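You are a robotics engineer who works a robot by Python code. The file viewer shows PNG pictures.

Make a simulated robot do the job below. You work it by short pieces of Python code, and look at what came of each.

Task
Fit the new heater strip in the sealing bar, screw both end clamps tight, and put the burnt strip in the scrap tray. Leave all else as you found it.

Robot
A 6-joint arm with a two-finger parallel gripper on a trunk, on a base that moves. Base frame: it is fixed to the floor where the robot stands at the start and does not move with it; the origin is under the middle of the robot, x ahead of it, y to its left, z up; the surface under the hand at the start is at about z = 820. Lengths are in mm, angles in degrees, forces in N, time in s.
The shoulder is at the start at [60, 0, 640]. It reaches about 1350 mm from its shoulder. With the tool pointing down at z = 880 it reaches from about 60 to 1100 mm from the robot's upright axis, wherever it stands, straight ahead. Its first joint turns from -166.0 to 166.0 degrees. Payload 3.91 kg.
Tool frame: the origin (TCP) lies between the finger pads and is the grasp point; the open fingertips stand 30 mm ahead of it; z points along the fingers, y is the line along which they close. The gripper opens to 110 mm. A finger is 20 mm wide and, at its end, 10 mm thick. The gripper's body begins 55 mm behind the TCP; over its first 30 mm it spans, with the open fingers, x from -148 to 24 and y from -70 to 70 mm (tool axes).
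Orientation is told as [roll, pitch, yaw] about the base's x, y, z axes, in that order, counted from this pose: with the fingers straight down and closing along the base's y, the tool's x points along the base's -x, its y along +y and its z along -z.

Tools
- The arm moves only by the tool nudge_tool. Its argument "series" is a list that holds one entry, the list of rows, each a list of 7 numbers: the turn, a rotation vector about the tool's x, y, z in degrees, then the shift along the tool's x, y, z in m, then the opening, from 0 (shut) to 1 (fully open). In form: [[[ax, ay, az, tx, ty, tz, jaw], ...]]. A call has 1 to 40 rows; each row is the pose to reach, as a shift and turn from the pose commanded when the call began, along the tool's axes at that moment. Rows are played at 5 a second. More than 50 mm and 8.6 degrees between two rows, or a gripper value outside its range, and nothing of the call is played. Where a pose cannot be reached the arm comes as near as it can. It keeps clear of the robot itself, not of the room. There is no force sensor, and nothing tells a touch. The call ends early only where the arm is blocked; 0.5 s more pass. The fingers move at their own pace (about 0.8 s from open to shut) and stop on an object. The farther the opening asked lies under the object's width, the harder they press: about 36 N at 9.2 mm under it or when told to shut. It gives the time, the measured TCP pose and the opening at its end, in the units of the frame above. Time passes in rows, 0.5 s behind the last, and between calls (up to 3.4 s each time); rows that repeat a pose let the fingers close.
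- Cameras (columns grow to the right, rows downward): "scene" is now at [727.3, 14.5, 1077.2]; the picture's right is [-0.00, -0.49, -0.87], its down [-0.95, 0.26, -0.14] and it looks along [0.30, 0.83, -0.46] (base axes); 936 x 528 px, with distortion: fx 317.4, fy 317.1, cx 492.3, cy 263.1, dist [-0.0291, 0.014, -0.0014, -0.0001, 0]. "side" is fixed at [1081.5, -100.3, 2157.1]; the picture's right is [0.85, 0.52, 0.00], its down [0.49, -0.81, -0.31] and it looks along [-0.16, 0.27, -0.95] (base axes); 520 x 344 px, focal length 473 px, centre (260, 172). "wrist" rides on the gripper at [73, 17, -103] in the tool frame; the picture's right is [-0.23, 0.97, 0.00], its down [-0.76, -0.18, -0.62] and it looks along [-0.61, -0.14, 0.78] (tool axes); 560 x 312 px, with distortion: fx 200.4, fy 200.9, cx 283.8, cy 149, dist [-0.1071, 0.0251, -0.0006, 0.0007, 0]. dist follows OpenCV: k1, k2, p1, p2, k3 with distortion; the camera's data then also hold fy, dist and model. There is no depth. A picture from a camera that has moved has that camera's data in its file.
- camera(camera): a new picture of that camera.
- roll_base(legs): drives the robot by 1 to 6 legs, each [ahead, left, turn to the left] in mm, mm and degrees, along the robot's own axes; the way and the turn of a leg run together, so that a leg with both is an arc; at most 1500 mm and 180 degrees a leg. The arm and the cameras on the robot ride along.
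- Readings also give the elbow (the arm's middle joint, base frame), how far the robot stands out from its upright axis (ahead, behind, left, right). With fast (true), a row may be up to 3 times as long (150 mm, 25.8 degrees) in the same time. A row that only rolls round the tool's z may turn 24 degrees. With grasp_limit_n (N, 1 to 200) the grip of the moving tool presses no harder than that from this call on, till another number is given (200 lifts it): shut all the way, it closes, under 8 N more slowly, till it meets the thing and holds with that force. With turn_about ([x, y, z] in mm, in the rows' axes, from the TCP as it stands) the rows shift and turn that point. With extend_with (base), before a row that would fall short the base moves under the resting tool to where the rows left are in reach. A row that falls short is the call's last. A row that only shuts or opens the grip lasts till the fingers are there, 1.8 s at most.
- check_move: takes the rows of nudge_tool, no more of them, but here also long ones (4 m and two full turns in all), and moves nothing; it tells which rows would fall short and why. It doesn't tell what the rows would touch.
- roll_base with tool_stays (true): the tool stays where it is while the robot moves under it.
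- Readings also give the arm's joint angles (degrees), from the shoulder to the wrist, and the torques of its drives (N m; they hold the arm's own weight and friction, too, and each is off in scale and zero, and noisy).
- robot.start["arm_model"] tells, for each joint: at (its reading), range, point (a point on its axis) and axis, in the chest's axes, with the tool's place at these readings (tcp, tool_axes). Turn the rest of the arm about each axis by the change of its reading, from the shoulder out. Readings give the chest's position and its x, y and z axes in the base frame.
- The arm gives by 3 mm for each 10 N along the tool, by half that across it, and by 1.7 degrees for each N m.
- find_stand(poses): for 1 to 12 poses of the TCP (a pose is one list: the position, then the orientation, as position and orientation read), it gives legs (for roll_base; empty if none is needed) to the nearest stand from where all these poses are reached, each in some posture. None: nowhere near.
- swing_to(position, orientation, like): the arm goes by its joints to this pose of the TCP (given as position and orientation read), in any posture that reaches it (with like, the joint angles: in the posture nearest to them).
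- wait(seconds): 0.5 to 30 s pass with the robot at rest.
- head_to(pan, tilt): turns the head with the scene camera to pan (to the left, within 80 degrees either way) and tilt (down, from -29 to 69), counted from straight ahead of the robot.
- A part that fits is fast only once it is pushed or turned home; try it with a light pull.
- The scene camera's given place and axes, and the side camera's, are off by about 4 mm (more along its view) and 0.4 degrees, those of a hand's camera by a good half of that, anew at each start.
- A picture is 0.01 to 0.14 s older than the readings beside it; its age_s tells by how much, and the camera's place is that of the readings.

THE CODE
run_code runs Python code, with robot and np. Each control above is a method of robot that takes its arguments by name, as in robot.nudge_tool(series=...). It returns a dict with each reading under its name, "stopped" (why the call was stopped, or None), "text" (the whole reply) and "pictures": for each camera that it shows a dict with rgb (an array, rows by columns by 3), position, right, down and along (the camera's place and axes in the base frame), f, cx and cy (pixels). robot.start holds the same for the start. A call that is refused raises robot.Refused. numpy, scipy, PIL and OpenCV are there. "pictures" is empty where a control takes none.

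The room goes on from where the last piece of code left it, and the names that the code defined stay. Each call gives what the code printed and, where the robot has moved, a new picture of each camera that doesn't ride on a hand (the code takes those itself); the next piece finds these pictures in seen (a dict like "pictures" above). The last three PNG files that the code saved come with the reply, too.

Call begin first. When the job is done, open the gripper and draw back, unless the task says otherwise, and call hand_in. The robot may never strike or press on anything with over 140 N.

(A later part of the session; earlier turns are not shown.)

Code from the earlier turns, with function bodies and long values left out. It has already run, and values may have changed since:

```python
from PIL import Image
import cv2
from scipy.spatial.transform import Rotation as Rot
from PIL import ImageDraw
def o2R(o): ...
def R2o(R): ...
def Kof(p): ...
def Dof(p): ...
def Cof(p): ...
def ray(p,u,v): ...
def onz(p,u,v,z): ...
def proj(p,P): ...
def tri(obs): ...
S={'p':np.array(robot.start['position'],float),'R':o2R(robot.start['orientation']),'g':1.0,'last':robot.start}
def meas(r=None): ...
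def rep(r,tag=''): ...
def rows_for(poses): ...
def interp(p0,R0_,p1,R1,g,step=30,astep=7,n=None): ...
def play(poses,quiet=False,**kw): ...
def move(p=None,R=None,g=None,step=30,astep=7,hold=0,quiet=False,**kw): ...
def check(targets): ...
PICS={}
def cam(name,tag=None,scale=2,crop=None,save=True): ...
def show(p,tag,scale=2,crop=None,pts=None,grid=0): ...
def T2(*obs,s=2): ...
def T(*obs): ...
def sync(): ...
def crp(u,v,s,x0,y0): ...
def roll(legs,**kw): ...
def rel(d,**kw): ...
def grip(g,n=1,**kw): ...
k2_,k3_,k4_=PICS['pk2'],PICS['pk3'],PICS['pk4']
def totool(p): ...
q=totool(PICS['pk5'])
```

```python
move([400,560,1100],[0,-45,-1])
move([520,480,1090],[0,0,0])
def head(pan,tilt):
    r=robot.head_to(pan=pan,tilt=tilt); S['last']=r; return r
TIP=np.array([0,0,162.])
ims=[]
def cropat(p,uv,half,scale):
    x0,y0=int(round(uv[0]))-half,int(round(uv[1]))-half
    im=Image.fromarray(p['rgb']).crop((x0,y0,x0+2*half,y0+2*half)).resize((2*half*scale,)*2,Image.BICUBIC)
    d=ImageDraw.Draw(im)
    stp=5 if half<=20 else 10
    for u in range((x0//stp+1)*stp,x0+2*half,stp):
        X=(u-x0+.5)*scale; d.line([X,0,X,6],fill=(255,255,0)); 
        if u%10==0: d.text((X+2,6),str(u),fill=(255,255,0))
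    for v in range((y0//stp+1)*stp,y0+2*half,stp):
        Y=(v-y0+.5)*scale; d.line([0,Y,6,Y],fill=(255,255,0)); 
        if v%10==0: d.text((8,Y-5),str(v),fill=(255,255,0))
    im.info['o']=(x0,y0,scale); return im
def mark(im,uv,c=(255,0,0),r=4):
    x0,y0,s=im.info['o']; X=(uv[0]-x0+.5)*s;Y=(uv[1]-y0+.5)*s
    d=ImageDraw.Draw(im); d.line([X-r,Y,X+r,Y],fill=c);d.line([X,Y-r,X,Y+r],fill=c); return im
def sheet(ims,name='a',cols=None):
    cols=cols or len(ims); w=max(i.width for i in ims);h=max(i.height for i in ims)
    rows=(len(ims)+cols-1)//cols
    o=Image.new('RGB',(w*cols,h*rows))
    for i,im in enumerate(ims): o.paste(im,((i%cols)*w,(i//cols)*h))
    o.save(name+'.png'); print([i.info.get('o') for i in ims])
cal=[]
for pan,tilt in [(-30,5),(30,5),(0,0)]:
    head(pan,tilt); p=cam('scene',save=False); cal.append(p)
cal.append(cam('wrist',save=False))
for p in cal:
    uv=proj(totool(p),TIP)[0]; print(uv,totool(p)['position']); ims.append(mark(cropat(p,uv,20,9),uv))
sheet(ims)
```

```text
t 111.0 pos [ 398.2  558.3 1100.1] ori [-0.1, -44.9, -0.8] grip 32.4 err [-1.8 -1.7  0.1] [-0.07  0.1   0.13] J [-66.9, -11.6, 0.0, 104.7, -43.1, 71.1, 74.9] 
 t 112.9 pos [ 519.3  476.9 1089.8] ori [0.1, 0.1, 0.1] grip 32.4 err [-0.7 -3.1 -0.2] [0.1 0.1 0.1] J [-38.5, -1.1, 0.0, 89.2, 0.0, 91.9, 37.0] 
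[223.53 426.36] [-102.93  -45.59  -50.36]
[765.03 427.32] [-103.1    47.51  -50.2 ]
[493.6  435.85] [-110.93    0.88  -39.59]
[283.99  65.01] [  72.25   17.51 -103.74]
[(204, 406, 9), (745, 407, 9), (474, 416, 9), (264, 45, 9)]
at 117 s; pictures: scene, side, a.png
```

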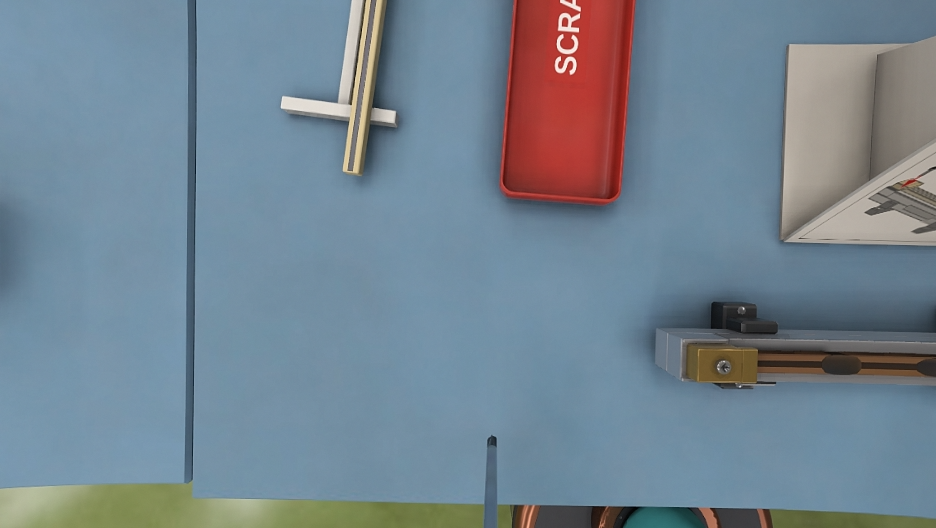

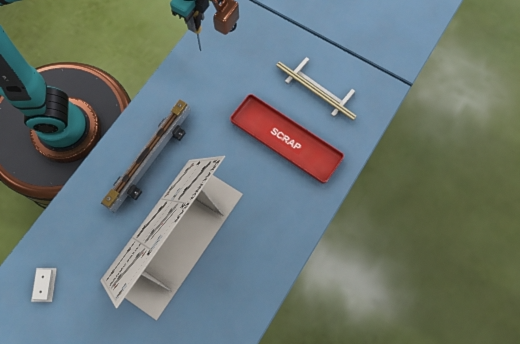

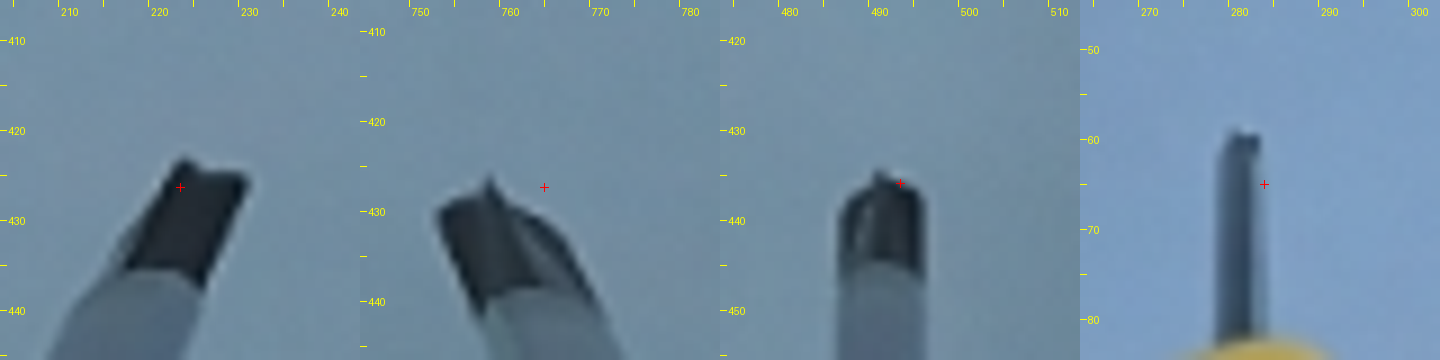

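```python
SL=np.array([553.5,305.3,899.]); SR=np.array([548.,-29.8,898.6])
head(0,5)
move([553.5,305.3,1100],[0,0,0])
def rollto(yaw_delta,step=20,dz=0,hold=0,quiet=True):
    n=max(1,int(np.ceil(abs(yaw_delta)/step)))
    ps=[(S['p']+np.array([0,0,dz*(i+1)/n]),S['R']@Rot.from_euler('z',-yaw_delta*(i+1)/n,degrees=True).as_matrix(),S['g']) for i in range(n)]
    ps+=[ps[-1]]*hold
    return play(ps,quiet=quiet)
rollto(-135,quiet=False)
RC=[];ims=[];imw=[]
for i in range(4):
    if i: rollto(90,quiet=False)
    a=cam('scene',save=False); b=cam('wrist',save=False); RC.append((a,b))
    uv=proj(a,SL)[0]; ims.append(mark(cropat(a,uv,20,9),uv))
    uv=proj(b,SL)[0]; imw.append(mark(cropat(b,uv,20,9),uv))
sheet(ims+imw,cols=4)
```

```text
t 120.2 pos [ 552.8  304.1 1101. ] ori [0.1, 0.1, 0.1] grip 32.4 err [-0.7 -1.2  1. ] [0.1 0.1 0.1] J [-21.1, -6.2, 0.0, 93.3, 0.0, 92.8, 19.6] 
 t 122.2 pos [ 552.1  303.5 1099.8] ori [0.1, 0.0, -134.5] grip 32.4 err [-1.4 -1.8 -0.2] [-0.07 -0.07  0.5 ] J [-21.1, -6.2, 0.0, 93.4, 0.0, 92.7, 154.1] 
 t 123.8 pos [ 554.1  302.9 1100.7] ori [0.3, 0.0, -45.2] grip 32.4 err [ 0.6 -2.4  0.7] [ 0.21 -0.21 -0.2 ] J [-21.0, -6.3, 0.0, 93.5, 0.1, 92.4, 64.7] 
 t 126.2 pos [ 552.2  306.2 1101. ] ori [0.2, -0.1, 45.3] grip 32.4 err [-1.3  0.9  1. ] [0.21 0.07 0.3 ] J [-21.1, -6.2, 0.0, 93.5, 0.2, 92.6, -25.7] 
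 t 128.0 pos [ 552.7  306.2 1101.2] ori [0.0, 0.0, 134.9] grip 32.4 err [-0.8  0.9  1.2] [-0.   0.  -0.1] J [-21.2, -6.2, 0.0, 93.4, 0.0, 92.7, -115.1] 
[(473, 348, 9), (473, 348, 9), (474, 346, 9), (474, 347, 9), (263, 37, 9), (263, 38, 9), (263, 40, 9), (263, 39, 9)]
at 128 s; pictures: scene, side, a.png
```

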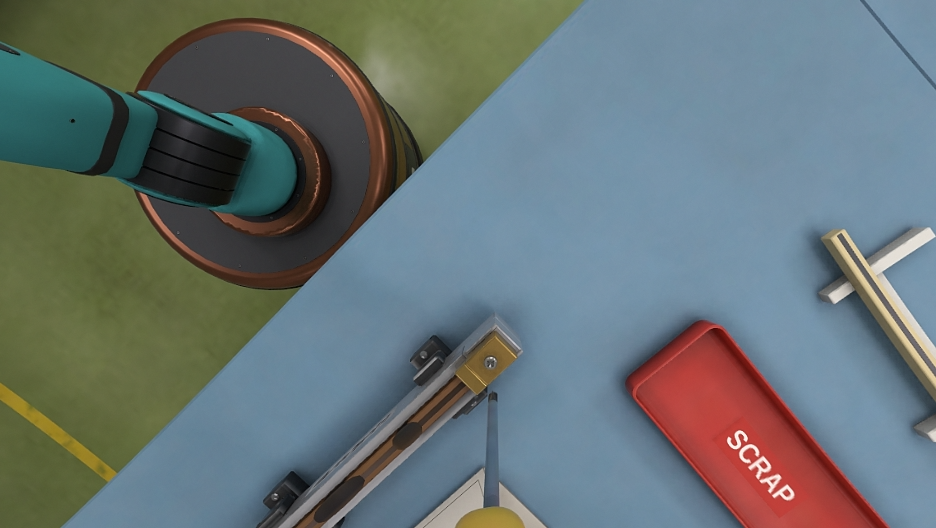

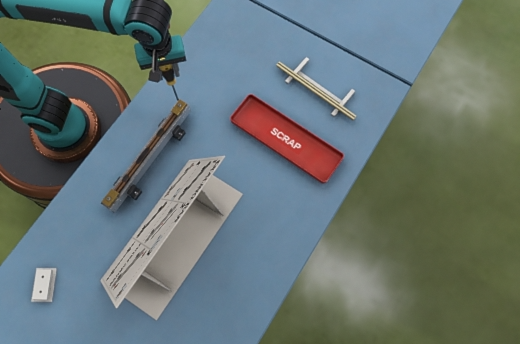

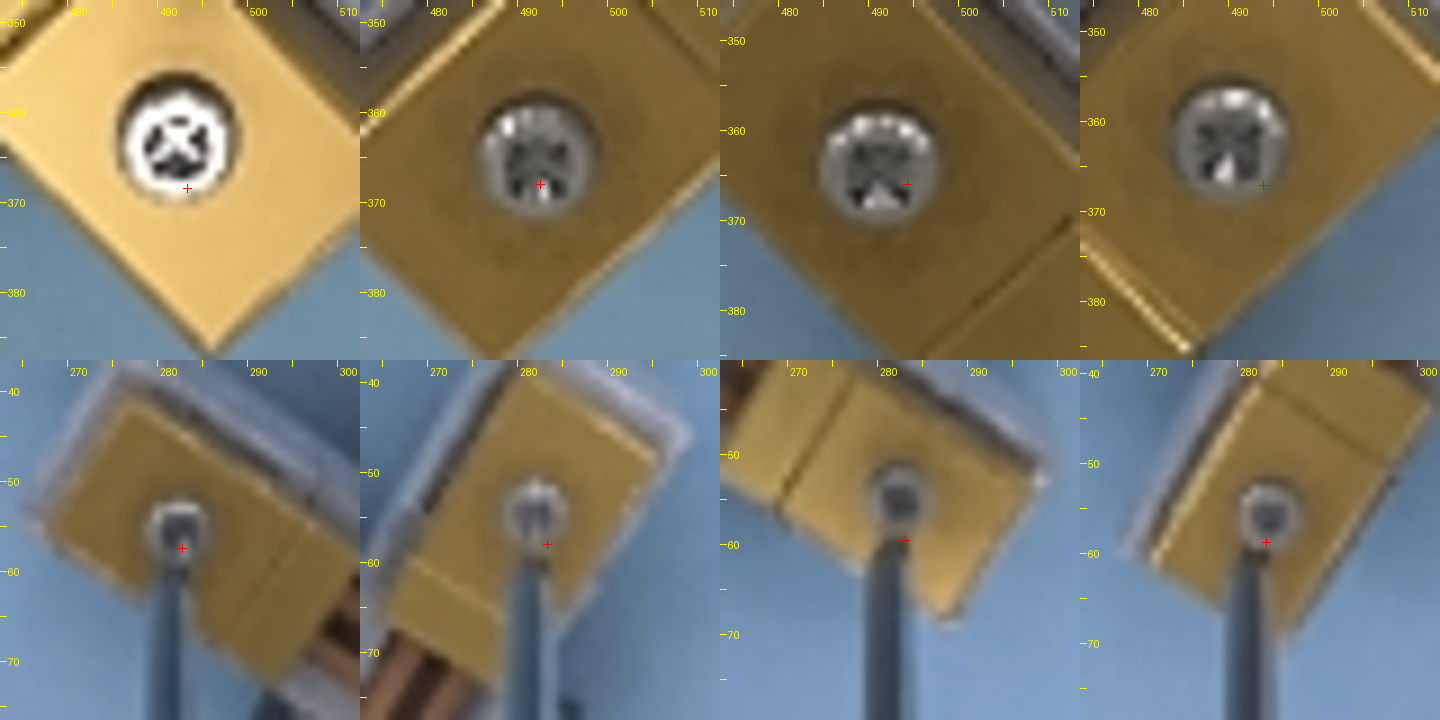

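```python
rollto(-270)
move([552.4,305.4,1072],step=8)
def views(target,pans=((-35,5),(35,5),(0,5)),wrist=True,half=20,scale=9,name='a',marks=True):
    out=[];ims=[]
    for pt in pans:
        head(*pt); out.append(cam('scene',save=False))
    if wrist: out.append(cam('wrist',save=False))
    for p in out:
        uv=proj(p,target)[0]; im=cropat(p,uv,half,scale)
        ims.append(mark(im,uv) if marks else im)
    sheet(ims,name); return out
V=views(SL+[0,0,4],marks=False,half=25,scale=8)
```

```text
t 132.4 pos [ 552.6  303.9 1069.7] ori [-0.3, 0.3, -134.9] grip 32.4 err [ 0.2 -1.5 -2.3] [0.42 0.   0.1 ] J [-21.1, -6.6, 0.0, 96.9, 0.3, 89.4, 154.5] 
[(127, 414, 8), (798, 411, 8), (466, 363, 8), (260, 39, 8)]
at 137 s; pictures: scene, side, a.png
```

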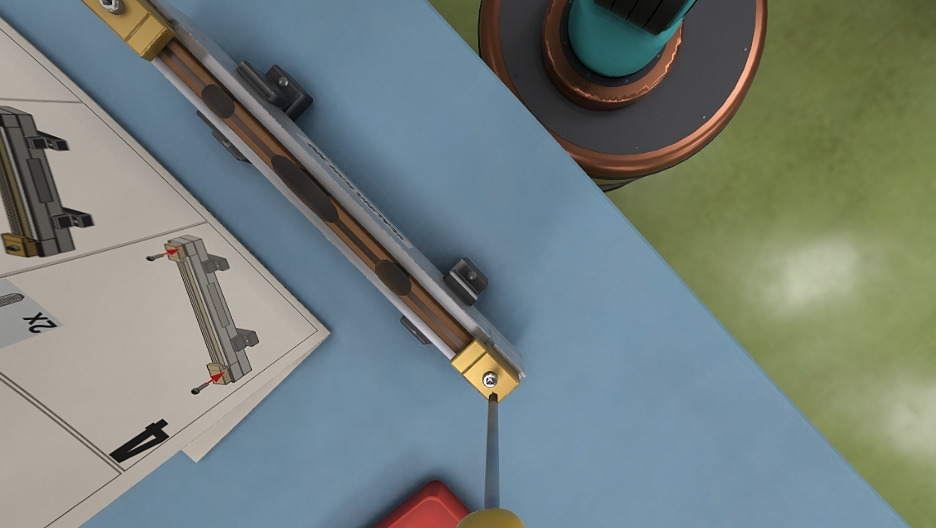

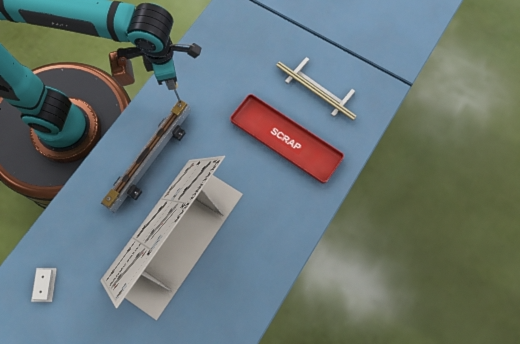

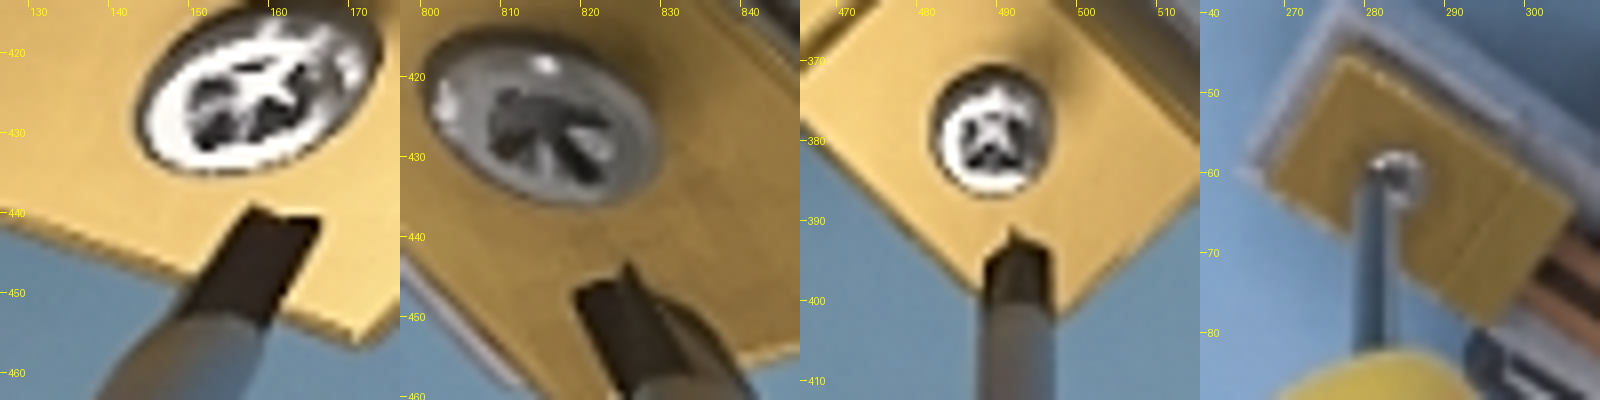

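```python
O=[(127, 414, 8), (798, 411, 8), (466, 363, 8), (260, 39, 8)]
def px(o,X,Y): return (X+.5)/o[2]-.5+o[0],(Y+.5)/o[2]-.5+o[1]
def tri_tool(V,O,pts):
    return tri([(totool(p),*px(o,*xy)) for p,o,xy in zip(V,O,pts) if xy is not None])
tips=[(255,207),(228,262),(213,228),(174,172)]; scr=[(250,105),(148,128),(193,138),(196,178)]
for n in (3,4):
    a=tri_tool(V[:n],O,tips);b=tri_tool(V[:n],O,scr); print(a,b,'screw-tip tool',b[0]-a[0],'world',S['R']@(b[0]-a[0]))
```

```text
(array([  3.6 ,  -0.81, 168.38]), [0.93, 1.04, 0.43]) (array([  0.33,   1.09, 177.64]), [0.47, 0.92, 0.56]) screw-tip tool [-3.27  1.89  9.27] world [-0.97 -3.65 -9.27]
(array([  5.18,  -1.54, 171.19]), [1.63, 0.83, 1.18, 2.23]) (array([  1.44,   0.61, 179.76]), [1.03, 0.78, 0.99, 1.53]) screw-tip tool [-3.75  2.14  8.57] world [-1.13 -4.16 -8.57]
at 137 s; pictures: none, as the robot has not moved
```

```python
rel([-1.0,-3.8,-6],step=3)
V=views(SL+[0,0,1],marks=False,half=25,scale=8)
```

```text
t 138.1 pos [ 550.1  301.4 1066.1] ori [-0.3, 0.3, -134.9] grip 32.4 err [-1.3 -0.2  0.1] [0.42 0.   0.1 ] J [-20.8, -6.9, 0.0, 97.7, 0.4, 88.9, 154.2] 
[(132, 421, 8), (803, 421, 8), (467, 370, 8), (258, 37, 8)]
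at 143 s; pictures: scene, side, a.png
```

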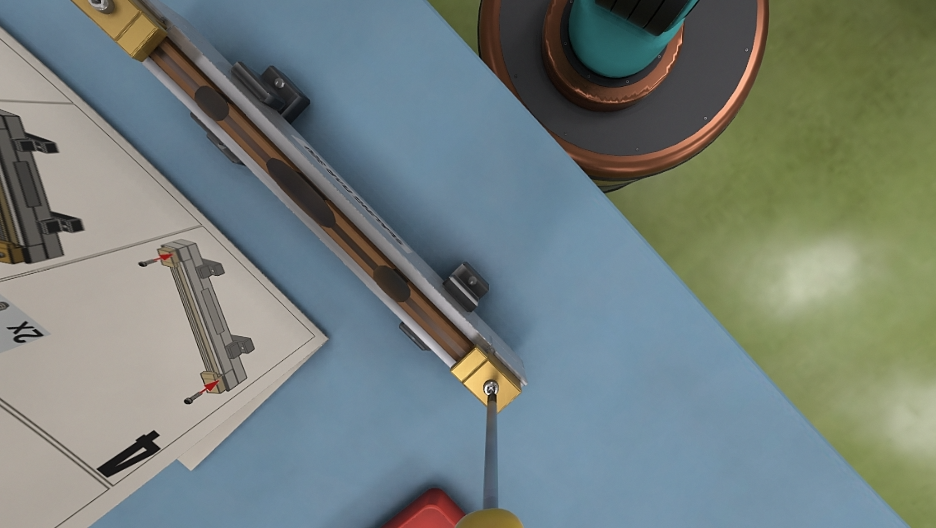

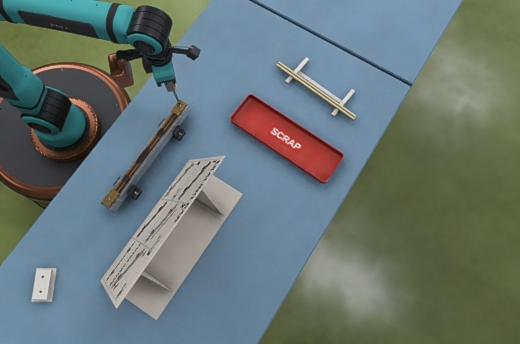

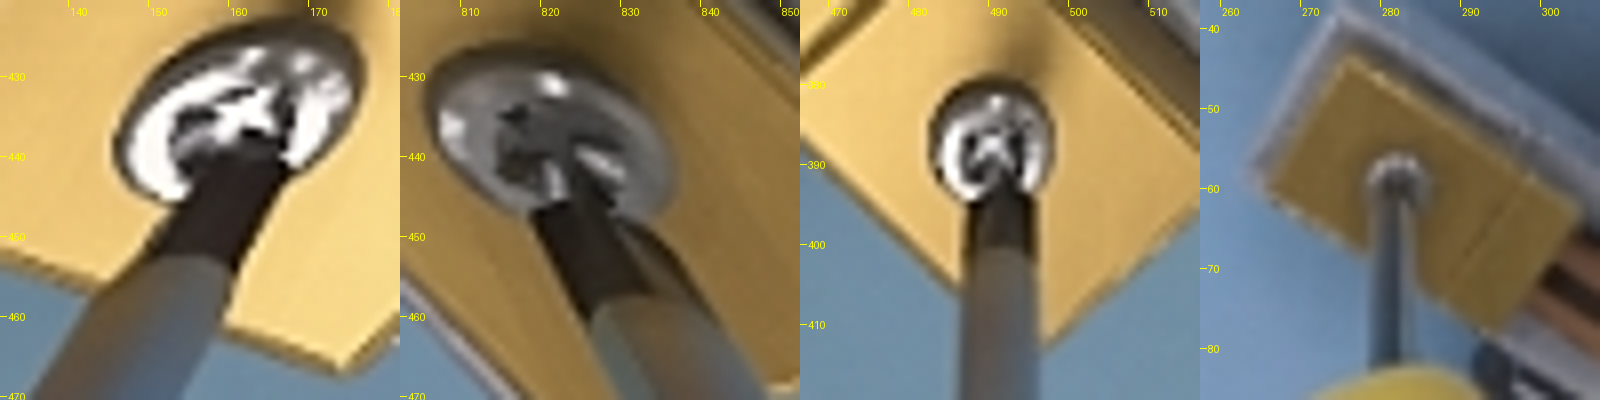

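```python
O=[(132, 421, 8), (803, 421, 8), (467, 370, 8), (258, 37, 8)]
tips=[(222,148),(178,172),(200,170),(190,185)]; scr=[(236,125),(155,142),(193,148),(198,182)]
a=tri_tool(V[:3],O,tips);b=tri_tool(V[:3],O,scr); dw=S['R']@(b[0]-a[0]); print(dw)
rel([dw[0],dw[1],0])
ims=[]
for i in range(5):
    r=rel([0,0,-2]); print(r['joint torques'])
    p=cam('scene',save=False); ims.append(cropat(p,(492,390),20,8))
sheet(ims)
```

```text
[ 0.44 -0.05 -3.96]
 t 142.9 pos [ 550.2  301.4 1066.2] ori [-0.3, 0.3, -134.9] grip 32.4 err [-1.64 -0.15  0.2 ] [0.42 0.   0.1 ] J [-20.8, -6.9, 0.0, 97.7, 0.3, 88.9, 154.2] 
 t 143.5 pos [ 551.6  300.8 1063.3] ori [-0.3, 0.3, -134.9] grip 32.4 err [-0.24 -0.75 -0.7 ] [0.42 0.   0.1 ] J [-20.7, -6.9, 0.0, 97.9, 0.4, 88.8, 154.1] 
[-2.38, -15.87, -4.11, -17.32, -0.24, 0.0, 0.13]
 t 144.0 pos [ 550.2  301.6 1062.7] ori [-0.3, 0.1, -134.9] grip 32.4 err [-1.64  0.05  0.7 ] [0.28 0.14 0.1 ] J [-20.7, -6.8, 0.0, 97.9, 0.3, 88.8, 154.1] 
[-3.02, -14.64, -4.07, -17.44, -0.12, -0.1, 0.12]
 t 144.4 pos [ 550.   302.1 1063.4] ori [-0.1, 0.0, -134.9] grip 32.4 err [-1.84  0.55  3.4 ] [0.07 0.07 0.1 ] J [-20.8, -6.8, 0.0, 98.0, 0.1, 88.8, 154.2] 
[-2.99, -13.63, -4.18, -15.77, 0.31, -0.15, 0.1]
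 t 144.9 pos [ 550.5  300.4 1061.8] ori [-0.4, -0.1, -134.9] grip 32.4 err [-1.34 -1.15  3.8 ] [0.21 0.35 0.1 ] J [-20.6, -6.7, 0.0, 97.9, 0.4, 89.0, 154.0] 
[-3.14, -10.84, -3.96, -13.04, -0.16, -0.56, 0.13]
 t 145.2 pos [ 550.2  300.6 1061.7] ori [-0.3, -0.1, -134.9] grip 32.4 err [-1.64 -0.95  5.7 ] [0.14 0.28 0.1 ] J [-20.7, -6.7, 0.0, 97.9, 0.3, 88.9, 154.1] 
[-2.38, -8.87, -4.06, -12.59, -0.02, -0.63, 0.12]
[(472, 370, 8), (472, 370, 8), (472, 370, 8), (472, 370, 8), (472, 370, 8)]
at 145 s; pictures: scene, side, a.png
```

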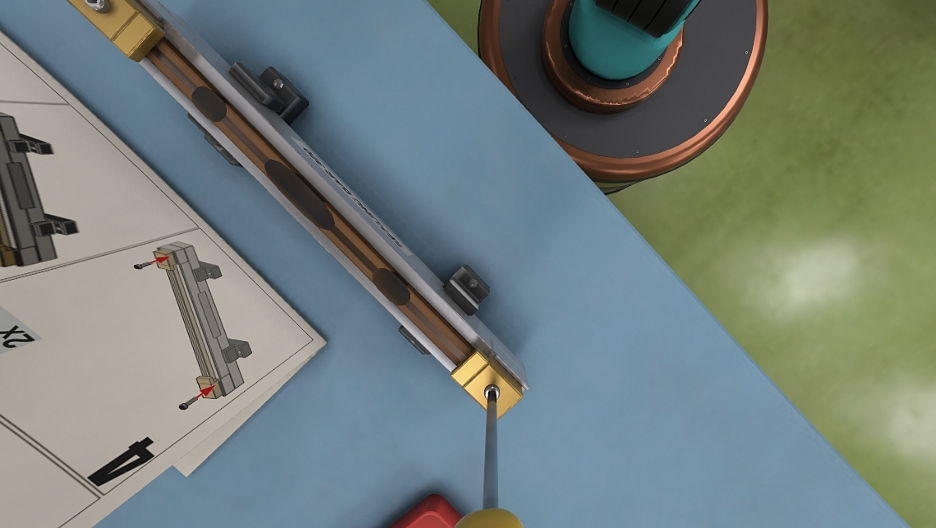

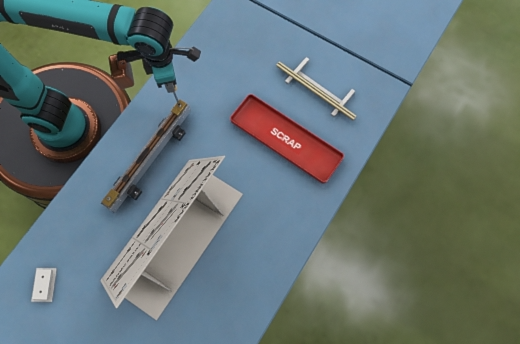

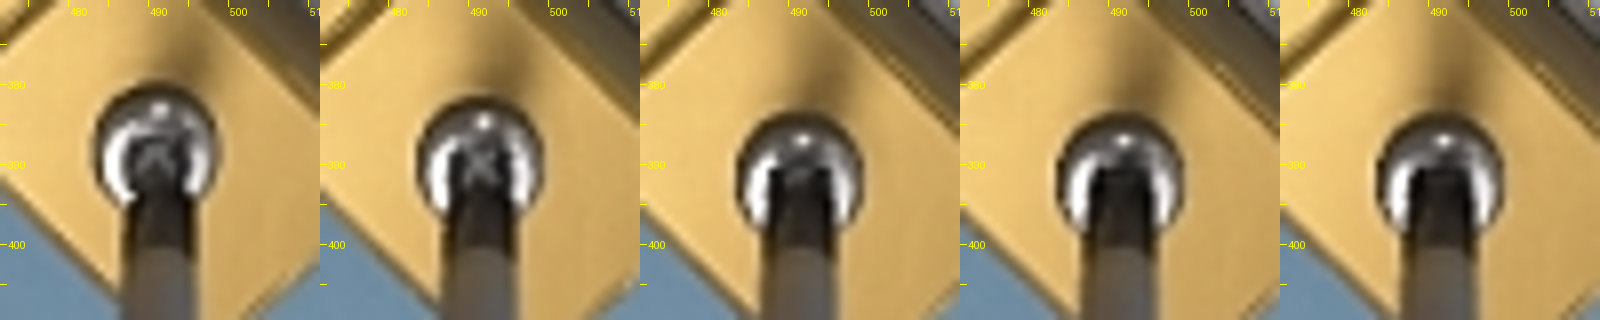

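```python
TIP=np.array([2.,-2,163])
def turn(deg,dz=0,step=8,hold=0,quiet=True,tip=None):
    tip=TIP if tip is None else tip
    n=max(1,int(np.ceil(abs(deg)/step))); c=S['p']+S['R']@tip; ps=[]
    for i in range(n):
        f=(i+1)/n; R=Rot.from_euler('z',deg*f,degrees=True).as_matrix()@S['R']
        ps.append((c+np.array([0,0,dz*f])-R@tip,R,S['g']))
    return play(ps+[ps[-1]]*hold,quiet=quiet)
ims=[]
for i in range(10):
    r=turn(15,quiet=False); print('   ',r['joint torques'])
    p=cam('scene',save=False); ims.append(cropat(p,(492,390),20,7))
sheet(ims,cols=5)
```

```text
t 146.2 pos [ 550.8  300.4 1061.8] ori [-0.2, -0.1, -119.9] grip 32.4 err [-1.77 -1.25  5.8 ] [0.01 0.22 0.1 ] J [-20.7, -6.6, 0.0, 97.9, 0.1, 88.8, 139.0] 
    [-3.07, -7.76, -4.02, -11.15, 0.11, -0.64, 0.34]
 t 147.1 pos [ 553.2  299.7 1060.3] ori [-0.3, -0.2, -104.8] grip 32.4 err [-0.06 -2.23  4.3 ] [-0.12  0.34  0.2 ] J [-20.8, -6.5, 0.0, 97.8, 0.0, 88.9, 124.0] 
    [-3.46, -10.99, -3.96, -13.02, 0.02, -0.51, 0.18]
 t 148.0 pos [ 552.8  299.5 1060.3] ori [0.2, 0.0, -90.1] grip 32.4 err [-1.04 -2.88  4.3 ] [-0.  -0.2 -0.1] J [-20.8, -6.7, 0.0, 98.0, 0.0, 88.4, 109.3] 
    [-2.75, -9.22, -3.99, -12.13, 0.14, -0.39, 0.07]
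 t 148.7 pos [ 553.   301.3 1061.2] ori [0.1, -0.1, -75.0] grip 32.4 err [-1.29 -1.67  5.2 ] [-0.07 -0.12  0.  ] J [-20.9, -6.5, 0.0, 97.9, -0.3, 88.5, 94.5] 
    [-3.79, -9.75, -4.33, -12.24, 0.34, 0.06, 0.14]
 t 149.6 pos [ 553.2  301.6 1061.3] ori [0.4, -0.4, -59.9] grip 32.4 err [-1.37 -2.05  5.3 ] [-0.15 -0.55  0.1 ] J [-20.9, -6.6, 0.0, 97.9, -0.2, 88.2, 79.3] 
    [-3.27, -11.27, -3.88, -12.74, 0.46, 0.01, 0.09]
 t 150.4 pos [ 555.1  303.4 1060.8] ori [0.3, -0.4, -44.6] grip 32.4 err [ 0.43 -0.98  4.8 ] [-0.07 -0.5   0.4 ] J [-21.0, -6.6, 0.0, 97.9, -0.2, 88.1, 64.2] 
    [-2.63, -10.12, -4.36, -11.8, 0.3, 0.06, 0.14]
 t 151.3 pos [ 554.   303.2 1060.7] ori [0.2, -0.7, -29.9] grip 32.4 err [-0.57 -1.92  4.7 ] [-0.18 -0.71  0.1 ] J [-21.1, -6.6, 0.0, 98.0, -0.3, 87.9, 49.5] 
    [-2.85, -10.11, -4.05, -11.21, 0.41, 0.3, 0.09]
 t 152.2 pos [ 553.7  303.8 1061.7] ori [0.3, -0.7, -15.1] grip 32.4 err [-0.59 -2.    5.7 ] [ 0.11 -0.75 -0.1 ] J [-21.2, -6.5, 0.0, 97.9, -0.2, 87.9, 34.6] 
    [-3.85, -10.05, -4.15, -10.41, 0.32, 0.22, 0.34]
 t 152.9 pos [ 552.5  305.1 1062.4] ori [0.0, -0.7, 0.0] grip 32.4 err [-1.34 -1.28  6.4 ] [-0.  -0.7  0. ] J [-21.3, -6.6, 0.0, 97.9, -0.3, 87.9, 19.9] 
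    [-3.12, -10.5, -3.97, -11.42, 0.03, 0.21, 0.21]
 t 153.9 pos [ 552.8  305.4 1061.7] ori [-0.1, -0.9, 15.1] grip 32.4 err [-0.46 -1.43  5.7 ] [ 0.14 -0.9   0.1 ] J [-21.5, -6.7, 0.0, 98.0, -0.3, 87.7, 4.7] 
    [-2.34, -10.0, -3.83, -11.43, 0.31, 0.31, 0.08]
[(472, 370, 7), (472, 370, 7), (472, 370, 7), (472, 370, 7), (472, 370, 7), (472, 370, 7), (472, 370, 7), (472, 370, 7), (472, 370, 7), (472, 370, 7)]
at 154 s; pictures: scene, side, a.png
```

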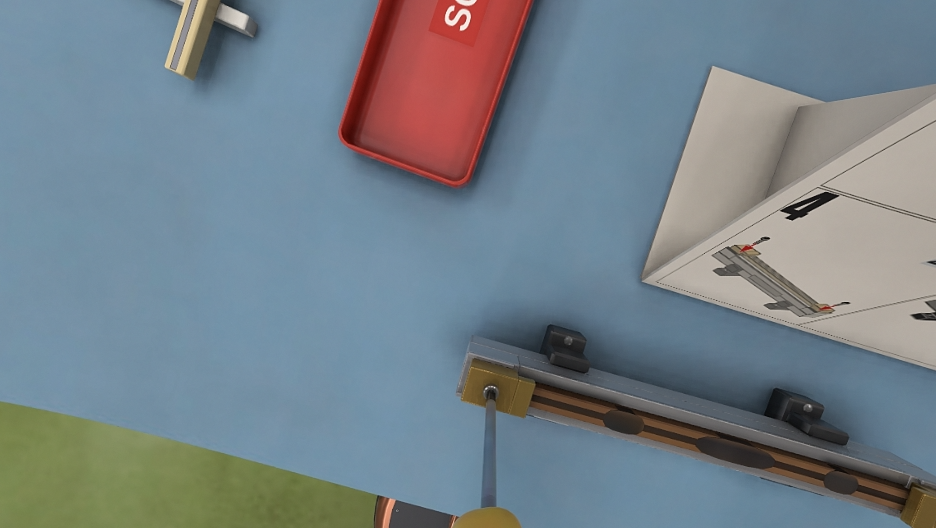

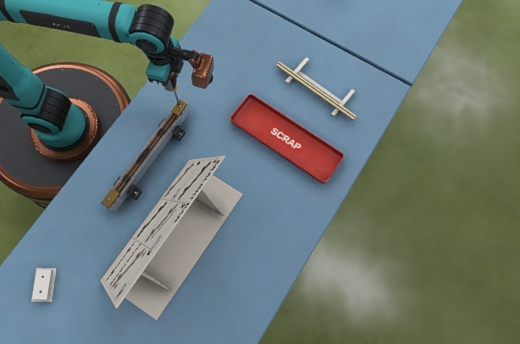

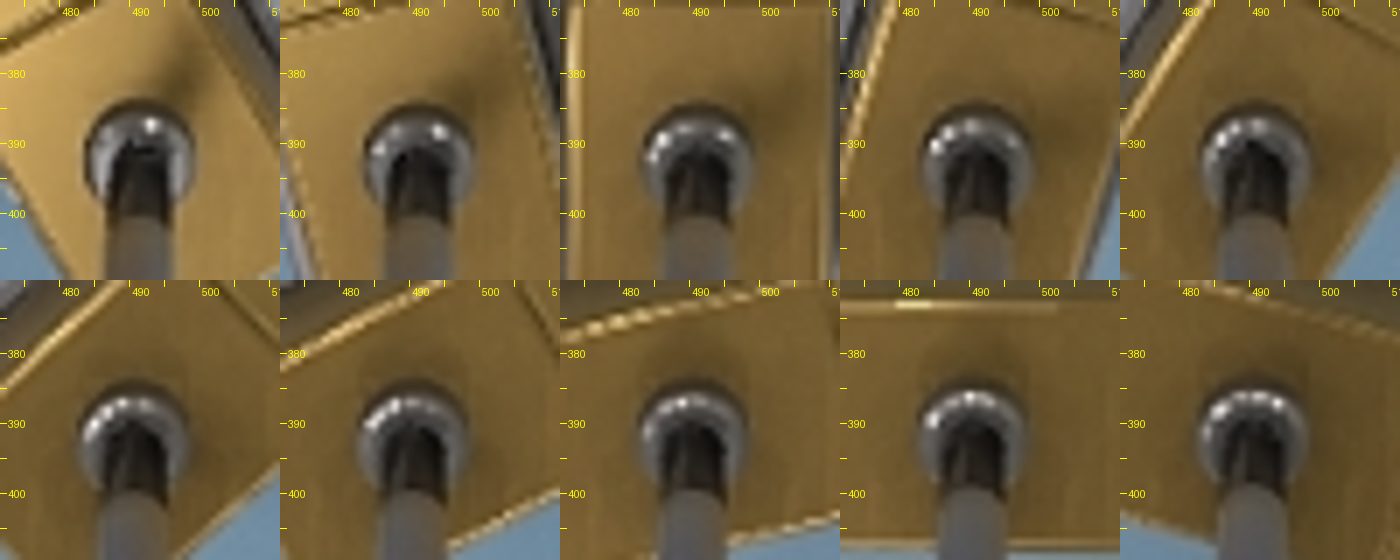

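```python
D=[([550.8,300.4,1061.8],[-0.2,-0.1,-119.9]),([553.2,299.7,1060.3],[-0.3,-0.2,-104.8]),([552.8,299.5,1060.3],[0.2,0,-90.1]),([553,301.3,1061.2],[.1,-.1,-75]),([553.2,301.6,1061.3],[.4,-.4,-59.9]),([555.1,303.4,1060.8],[.3,-.4,-44.6]),([554,303.2,1060.7],[.2,-.7,-29.9]),([553.7,303.8,1061.7],[.3,-.7,-15.1]),([552.5,305.1,1062.4],[0,-.7,0]),([552.8,305.4,1061.7],[-.1,-.9,15.1])]
def fit_tip(D,L=163):
    A=[];b=[]
    for p,o in D:
        R=o2R(o)
        for k in (0,1): A.append([R[k,0],R[k,1],-(k==0),-(k==1)]); b.append(-p[k]-R[k,2]*L)
    x,res,_,_=np.linalg.lstsq(np.array(A,float),np.array(b),rcond=None); return x,np.std(np.array(A,float)@x-b)
print(fit_tip(D), 'cmd centre',S['p']+S['R']@TIP)
for i in range(4):
    r=turn(28.75,quiet=False); print('   ',r['joint torques']); D.append((r['position'],r['orientation']))
print(fit_tip(D))
rel([0,0,16],step=4)
V=views(SL+[0,0,1],marks=False,half=25,scale=8)
```

```text
(array([  3.85,  -1.32, 551.69, 303.91]), np.float64(0.5652177601882178)) cmd centre [551.84 304.38 893.  ]
 t 155.1 pos [ 552.3  306.3 1062. ] ori [-0.3, -0.9, 43.5] grip 32.4 err [ 0.4  -0.91  6.  ] [ 0.4  -0.86 -0.25] J [-21.4, -6.9, 0.0, 98.2, 0.1, 87.6, -23.7] 
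    [-2.08, -8.91, -4.01, -10.25, 0.15, 0.78, 0.19]
 t 156.3 pos [ 549.1  305.3 1060.6] ori [-0.6, -0.9, 72.5] grip 32.4 err [-1.43 -1.59  4.6 ] [ 0.68 -0.84 -0.  ] J [-21.3, -7.1, 0.0, 98.4, 0.3, 87.5, -52.7] 
    [-1.43, -9.19, -3.73, -11.09, -0.28, 0.47, 0.2]
 t 157.5 pos [ 549.2  305.5 1061.7] ori [-0.7, -0.4, 101.0] grip 32.4 err [-0.29 -0.45  5.7 ] [ 0.53 -0.61 -0.25] J [-21.3, -7.1, 0.0, 98.4, 0.2, 87.8, -81.2] 
    [-2.67, -8.13, -3.8, -9.9, -0.38, 0.58, 0.19]
 t 159.0 pos [ 549.3  304.7 1061.9] ori [-0.7, -0.1, 130.1] grip 32.4 err [0.28 0.07 5.9 ] [ 0.53 -0.47  0.1 ] J [-21.1, -7.1, 0.0, 98.4, 0.4, 88.0, -110.5] 
    [-1.97, -9.31, -4.27, -11.49, -0.21, 0.25, 0.26]
(array([  3.53,  -0.94, 552.21, 303.91]), np.float64(0.6380547815503428))
 t 160.1 pos [ 547.6  304.  1071.6] ori [-0.3, 0.0, 130.2] grip 32.4 err [-1.42 -0.63 -0.4 ] [ 0.19 -0.23  0.2 ] J [-21.1, -7.0, 0.0, 97.2, 0.2, 89.5, -110.7] 
[(146, 408, 8), (812, 414, 8), (474, 362, 8), (255, 38, 8)]
at 165 s; pictures: scene, side, a.png
```

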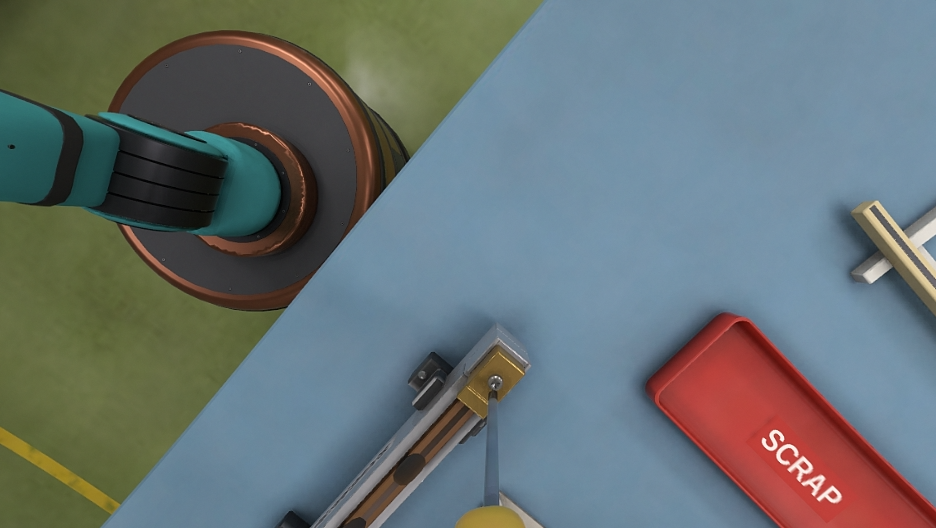

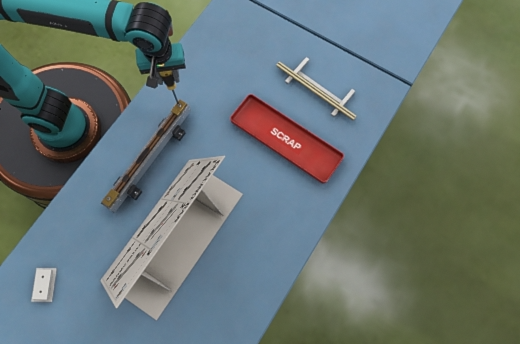

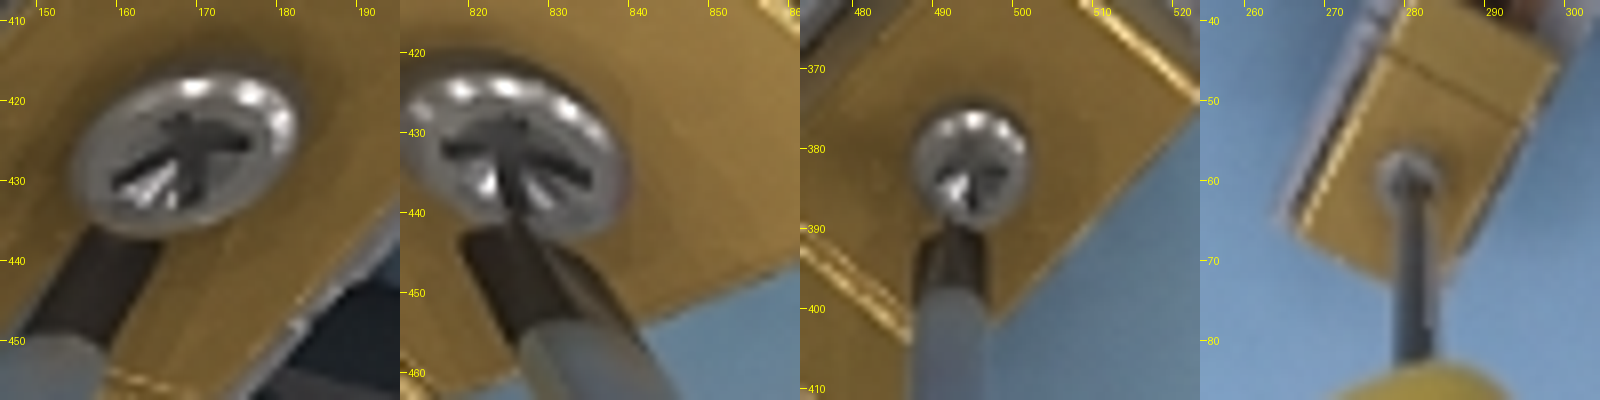

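```python
from scipy import ndimage as ndi, signal
def find_screw(p,uv0,rad=7.4,search=9):
    half=search+16; U=4
    x0,y0=int(round(uv0[0]))-half,int(round(uv0[1]))-half
    im=cv2.resize(p['rgb'][y0:y0+2*half+1,x0:x0+2*half+1].astype(np.float32),None,fx=U,fy=U,interpolation=cv2.INTER_CUBIC)
    g=(im[...,0]-im[...,2])/(im.sum(2)+20)
    gold=np.clip((g-0.05)/0.12,0,1)
    n=int((rad+3)*U); yy,xx=np.mgrid[-n:n+1,-n:n+1]/U; rr=np.hypot(xx,yy)
    ok=~((yy>0)&(abs(xx)<5.5))
    inn=(rr<rad)&(rr>rad-2.5)&ok; out=(rr>rad)&(rr<rad+2.5)&ok
    k=out/out.sum()-inn/inn.sum()
    sc=signal.fftconvolve(gold,k[::-1,::-1],mode='same')
    c=half*U+U//2; s=search*U; sub=sc[c-s:c+s,c-s:c+s]
    j,i=np.unravel_index(np.argmax(sub),sub.shape)
    return np.array([(c-s+i+.5)/U-.5+x0,(c-s+j+.5)/U-.5+y0]),float(sub.max())
print(find_screw(V[2],(494,383)), find_screw(p,(491,391)))
TIP=np.array([3.5,-1.,163])
def pose_tip(c,yaw):
    R=o2R([0,0,yaw]); return np.array(c,float)-R@TIP,R
def cur_yaw(): return R2o(S['R'])[2]
def tipc(): return S['p']+S['R']@TIP
print(tipc(),cur_yaw())
# roll back 270 and look
rollto(-270,step=22.5)
move(*pose_tip([553,304.8,907],-140))
p=cam('scene',save=False); uv,sc=find_screw(p,(492,384)); print(uv,sc)
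ims=[mark(cropat(p,(492,390),20,8),uv)]
sheet(ims)
```

```text
(array([494.88, 382.38]), 0.8573290070749229) (array([490.38, 392.12]), 0.8152974305190215)
[552.04 302.59 909.  ] 130.0
 t 168.4 pos [ 549.8  300.4 1069.5] ori [-0.1, 0.0, -139.9] grip 32.4 err [-1.16 -1.38 -0.5 ] [0.08 0.06 0.1 ] J [-20.8, -6.9, 0.0, 97.3, 0.1, 89.4, 159.3] 
[492.88 387.88] 0.7951543656605915
[(472, 370, 8)]
at 168 s; pictures: scene, side, a.png
```

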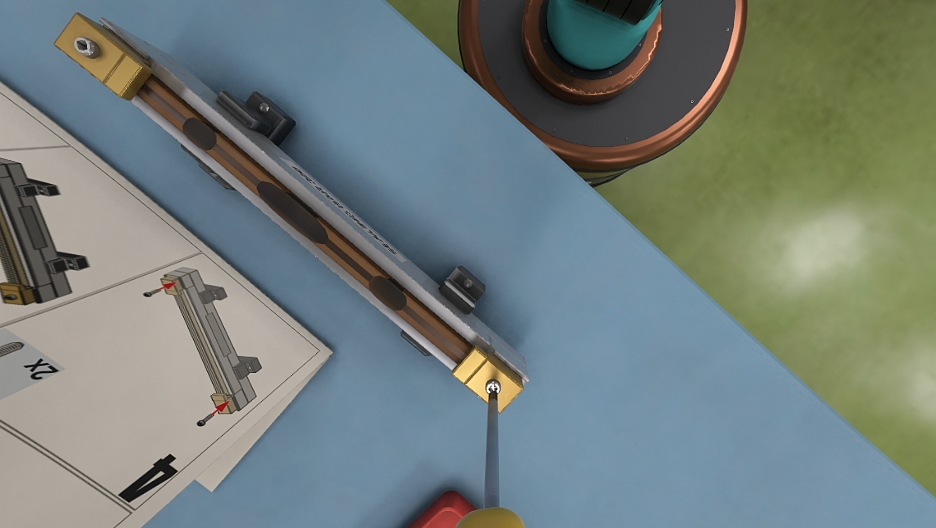

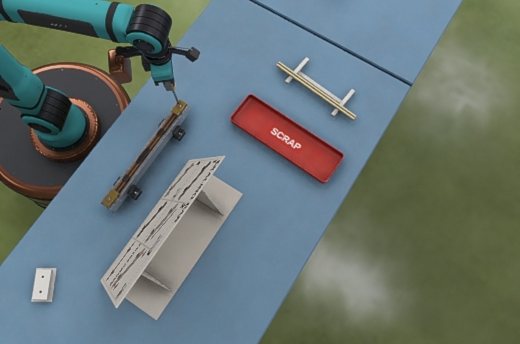

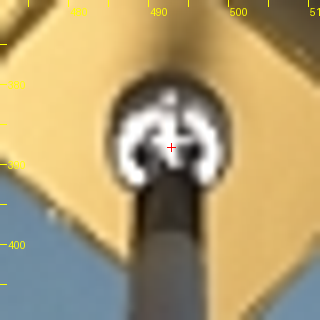

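```python
REF=np.array([492.3,390.0])
def servo(zseat,tol=0.5,n=3,ims=None,gain=0.9):
    for i in range(n+1):
        h=tipc()[2]-zseat
        p=cam('scene',save=False); ex=REF-np.array([0,0.776*h])
        uv,sc=find_screw(p,ex,search=7)
        d=np.array([(uv[1]-ex[1])/1.457,-(uv[0]-ex[0])/1.52,0])
        print('  servo h',round(h,1),'uv',uv,'sc',round(sc,2),'d',d[:2])
        if sc<0.4: raise RuntimeError('no screw')
        if np.linalg.norm(d)<tol or i==n: break
        move(S['p']+S['R']@d*gain,quiet=True)
    if ims is not None: ims.append(mark(mark(cropat(p,(492,388),20,6),uv),ex,(0,255,0)))
    return d
def ztip(r=None): 
    p,R=meas(r); return (p+R@TIP)[2]
def tipm(r=None): 
    p,R=meas(r); return (p+R@TIP)
def snap(ims):
    p=cam('scene',save=False); uv,sc=find_screw(p,REF,search=5); ims.append(mark(cropat(p,(492,388),20,6),uv)); return uv
ims=[]
servo(899,ims=ims)
rel([0,0,-14],step=2.5,quiet=True); print(tipm(),tipc(),snap(ims),S['last']['joint torques'])
for i in range(3):
    r=turn(90); print(tipm(),r['orientation'],r['joint torques'],snap(ims))
sheet(ims)
```

```text
servo h 8.0 uv [492.88 387.88] sc 0.79 d [ 2.8  -0.38]
  servo h 8.0 uv [492.38 383.62] sc 0.78 d [-0.11 -0.05]
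[552.06 303.39 898.18] [554.71 306.68 893.  ] [492.88 391.62] [-2.48, -10.06, -4.23, -11.62, 0.02, -0.37, 0.11]
[552.68 305.64 898.33] [-0.3, 0.3, -49.9] [-3.23, -8.51, -4.05, -11.34, -0.11, -0.51, 0.3] [491.62 391.62]
[553.31 304.27 898.83] [0.1, 0.4, 40.1] [-1.98, -8.97, -4.23, -10.93, 0.05, -0.37, 0.08] [490.88 392.62]
[551.19 306.12 899.28] [0.5, -0.4, 130.0] [-1.88, -7.91, -4.08, -11.63, -0.22, -0.84, 0.08] [491.62 392.38]
[(472, 368, 6), (472, 368, 6), (472, 368, 6), (472, 368, 6), (472, 368, 6)]
at 179 s; pictures: scene, side, a.png
```

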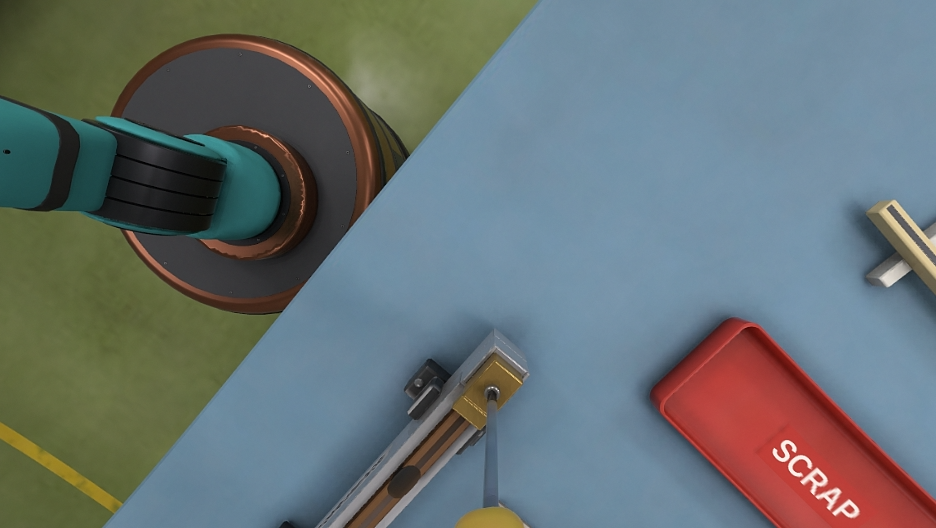

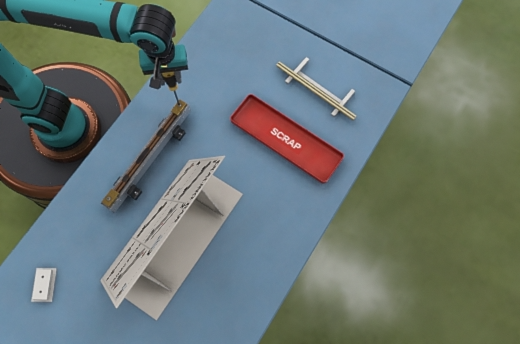

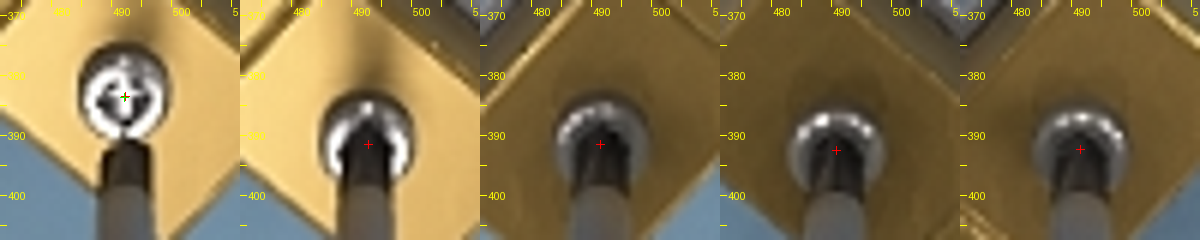

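```python
REF=np.array([491.8,392.0])
W={'c':np.array([553.5,305.4]),'z':898.7}
def stroke(y0,deg,ims,press=4.5,rise=0.5,lift=8,parts=3,log=True):
    # lift, roll back to y0, servo, seat, turn
    c=tipc()
    if c[2]<W['z']+lift-0.5: rel([0,0,W['z']+lift-c[2]],step=5,quiet=True)
    dy=y0-S.get('yaw',cur_yaw())
    if abs(dy)>1: rollto(dy,step=22.5)
    move(*pose_tip([*W['c'],W['z']+lift],y0),quiet=True,hold=1)
    servo(W['z'],tol=0.7,ims=ims)
    rel([0,0,-lift-press],step=2.5,quiet=True)
    zs=[ztip()];tq=[];os=[];uvs=[]
    for i in range(parts):
        r=turn(deg/parts,dz=rise/parts); zs.append(ztip()); tq.append(r['joint torques'][6]); os.append(round(r['orientation'][2]-cur_yaw(),1))
    S['yaw']=y0+deg
    uv=snap(ims)
    W['z']=float(np.mean(zs[1:]))+rise/3
    print('stroke z',np.array(zs),'-> ',round(W['z'],2),'T6',tq,'dyaw',os,'T2',r['joint torques'][1],'uv',uv,'c',tipc())
S['yaw']=130
ims=[]
for k in range(4): stroke(-140,270,ims)
sheet(ims,cols=8)
```

```text
servo h 8.0 uv [491.62 386.38] sc 0.8 d [0.4  0.12]
stroke z [898.89 898.9  899.78 899.79] ->  899.66 T6 [0.17, 0.1, 0.1] dyaw [np.float64(-0.0), np.float64(0.2), np.float64(0.4)] T2 -8.21 uv [491.62 392.38] c [553.5 305.4 894.7]
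  servo h 8.0 uv [491.62 386.38] sc 0.8 d [0.4  0.12]
stroke z [900.58 899.11 900.79 901.19] ->  900.53 T6 [0.21, 0.18, 0.1] dyaw [np.float64(-0.0), np.float64(0.1), np.float64(0.1)] T2 -8.91 uv [491.62 392.38] c [553.5  305.4  895.66]
  servo h 8.0 uv [492.38 385.12] sc 0.77 d [-0.46 -0.38]
stroke z [903.55 903.23 904.12 904.5 ] ->  904.12 T6 [0.24, 0.26, 0.1] dyaw [np.float64(0.1), np.float64(0.1), np.float64(0.1)] T2 -7.49 uv [492.38 388.12] c [553.5  305.4  896.53]
  servo h 8.0 uv [491.88 383.12] sc 0.76 d [-1.83 -0.05]
  servo h 8.0 uv [492.38 386.12] sc 0.77 d [ 0.23 -0.38]
stroke z [902.41 900.48 901.97 901.21] ->  901.39 T6 [0.13, 0.1, 0.13] dyaw [np.float64(0.4), np.float64(0.3), np.float64(0.4)] T2 -12.86 uv [491.38 392.12] c [552.21 304.38 900.12]
[(472, 368, 6), (472, 368, 6), (472, 368, 6), (472, 368, 6), (472, 368, 6), (472, 368, 6), (472, 368, 6), (472, 368, 6)]
at 238 s; pictures: scene, side, a.png
```

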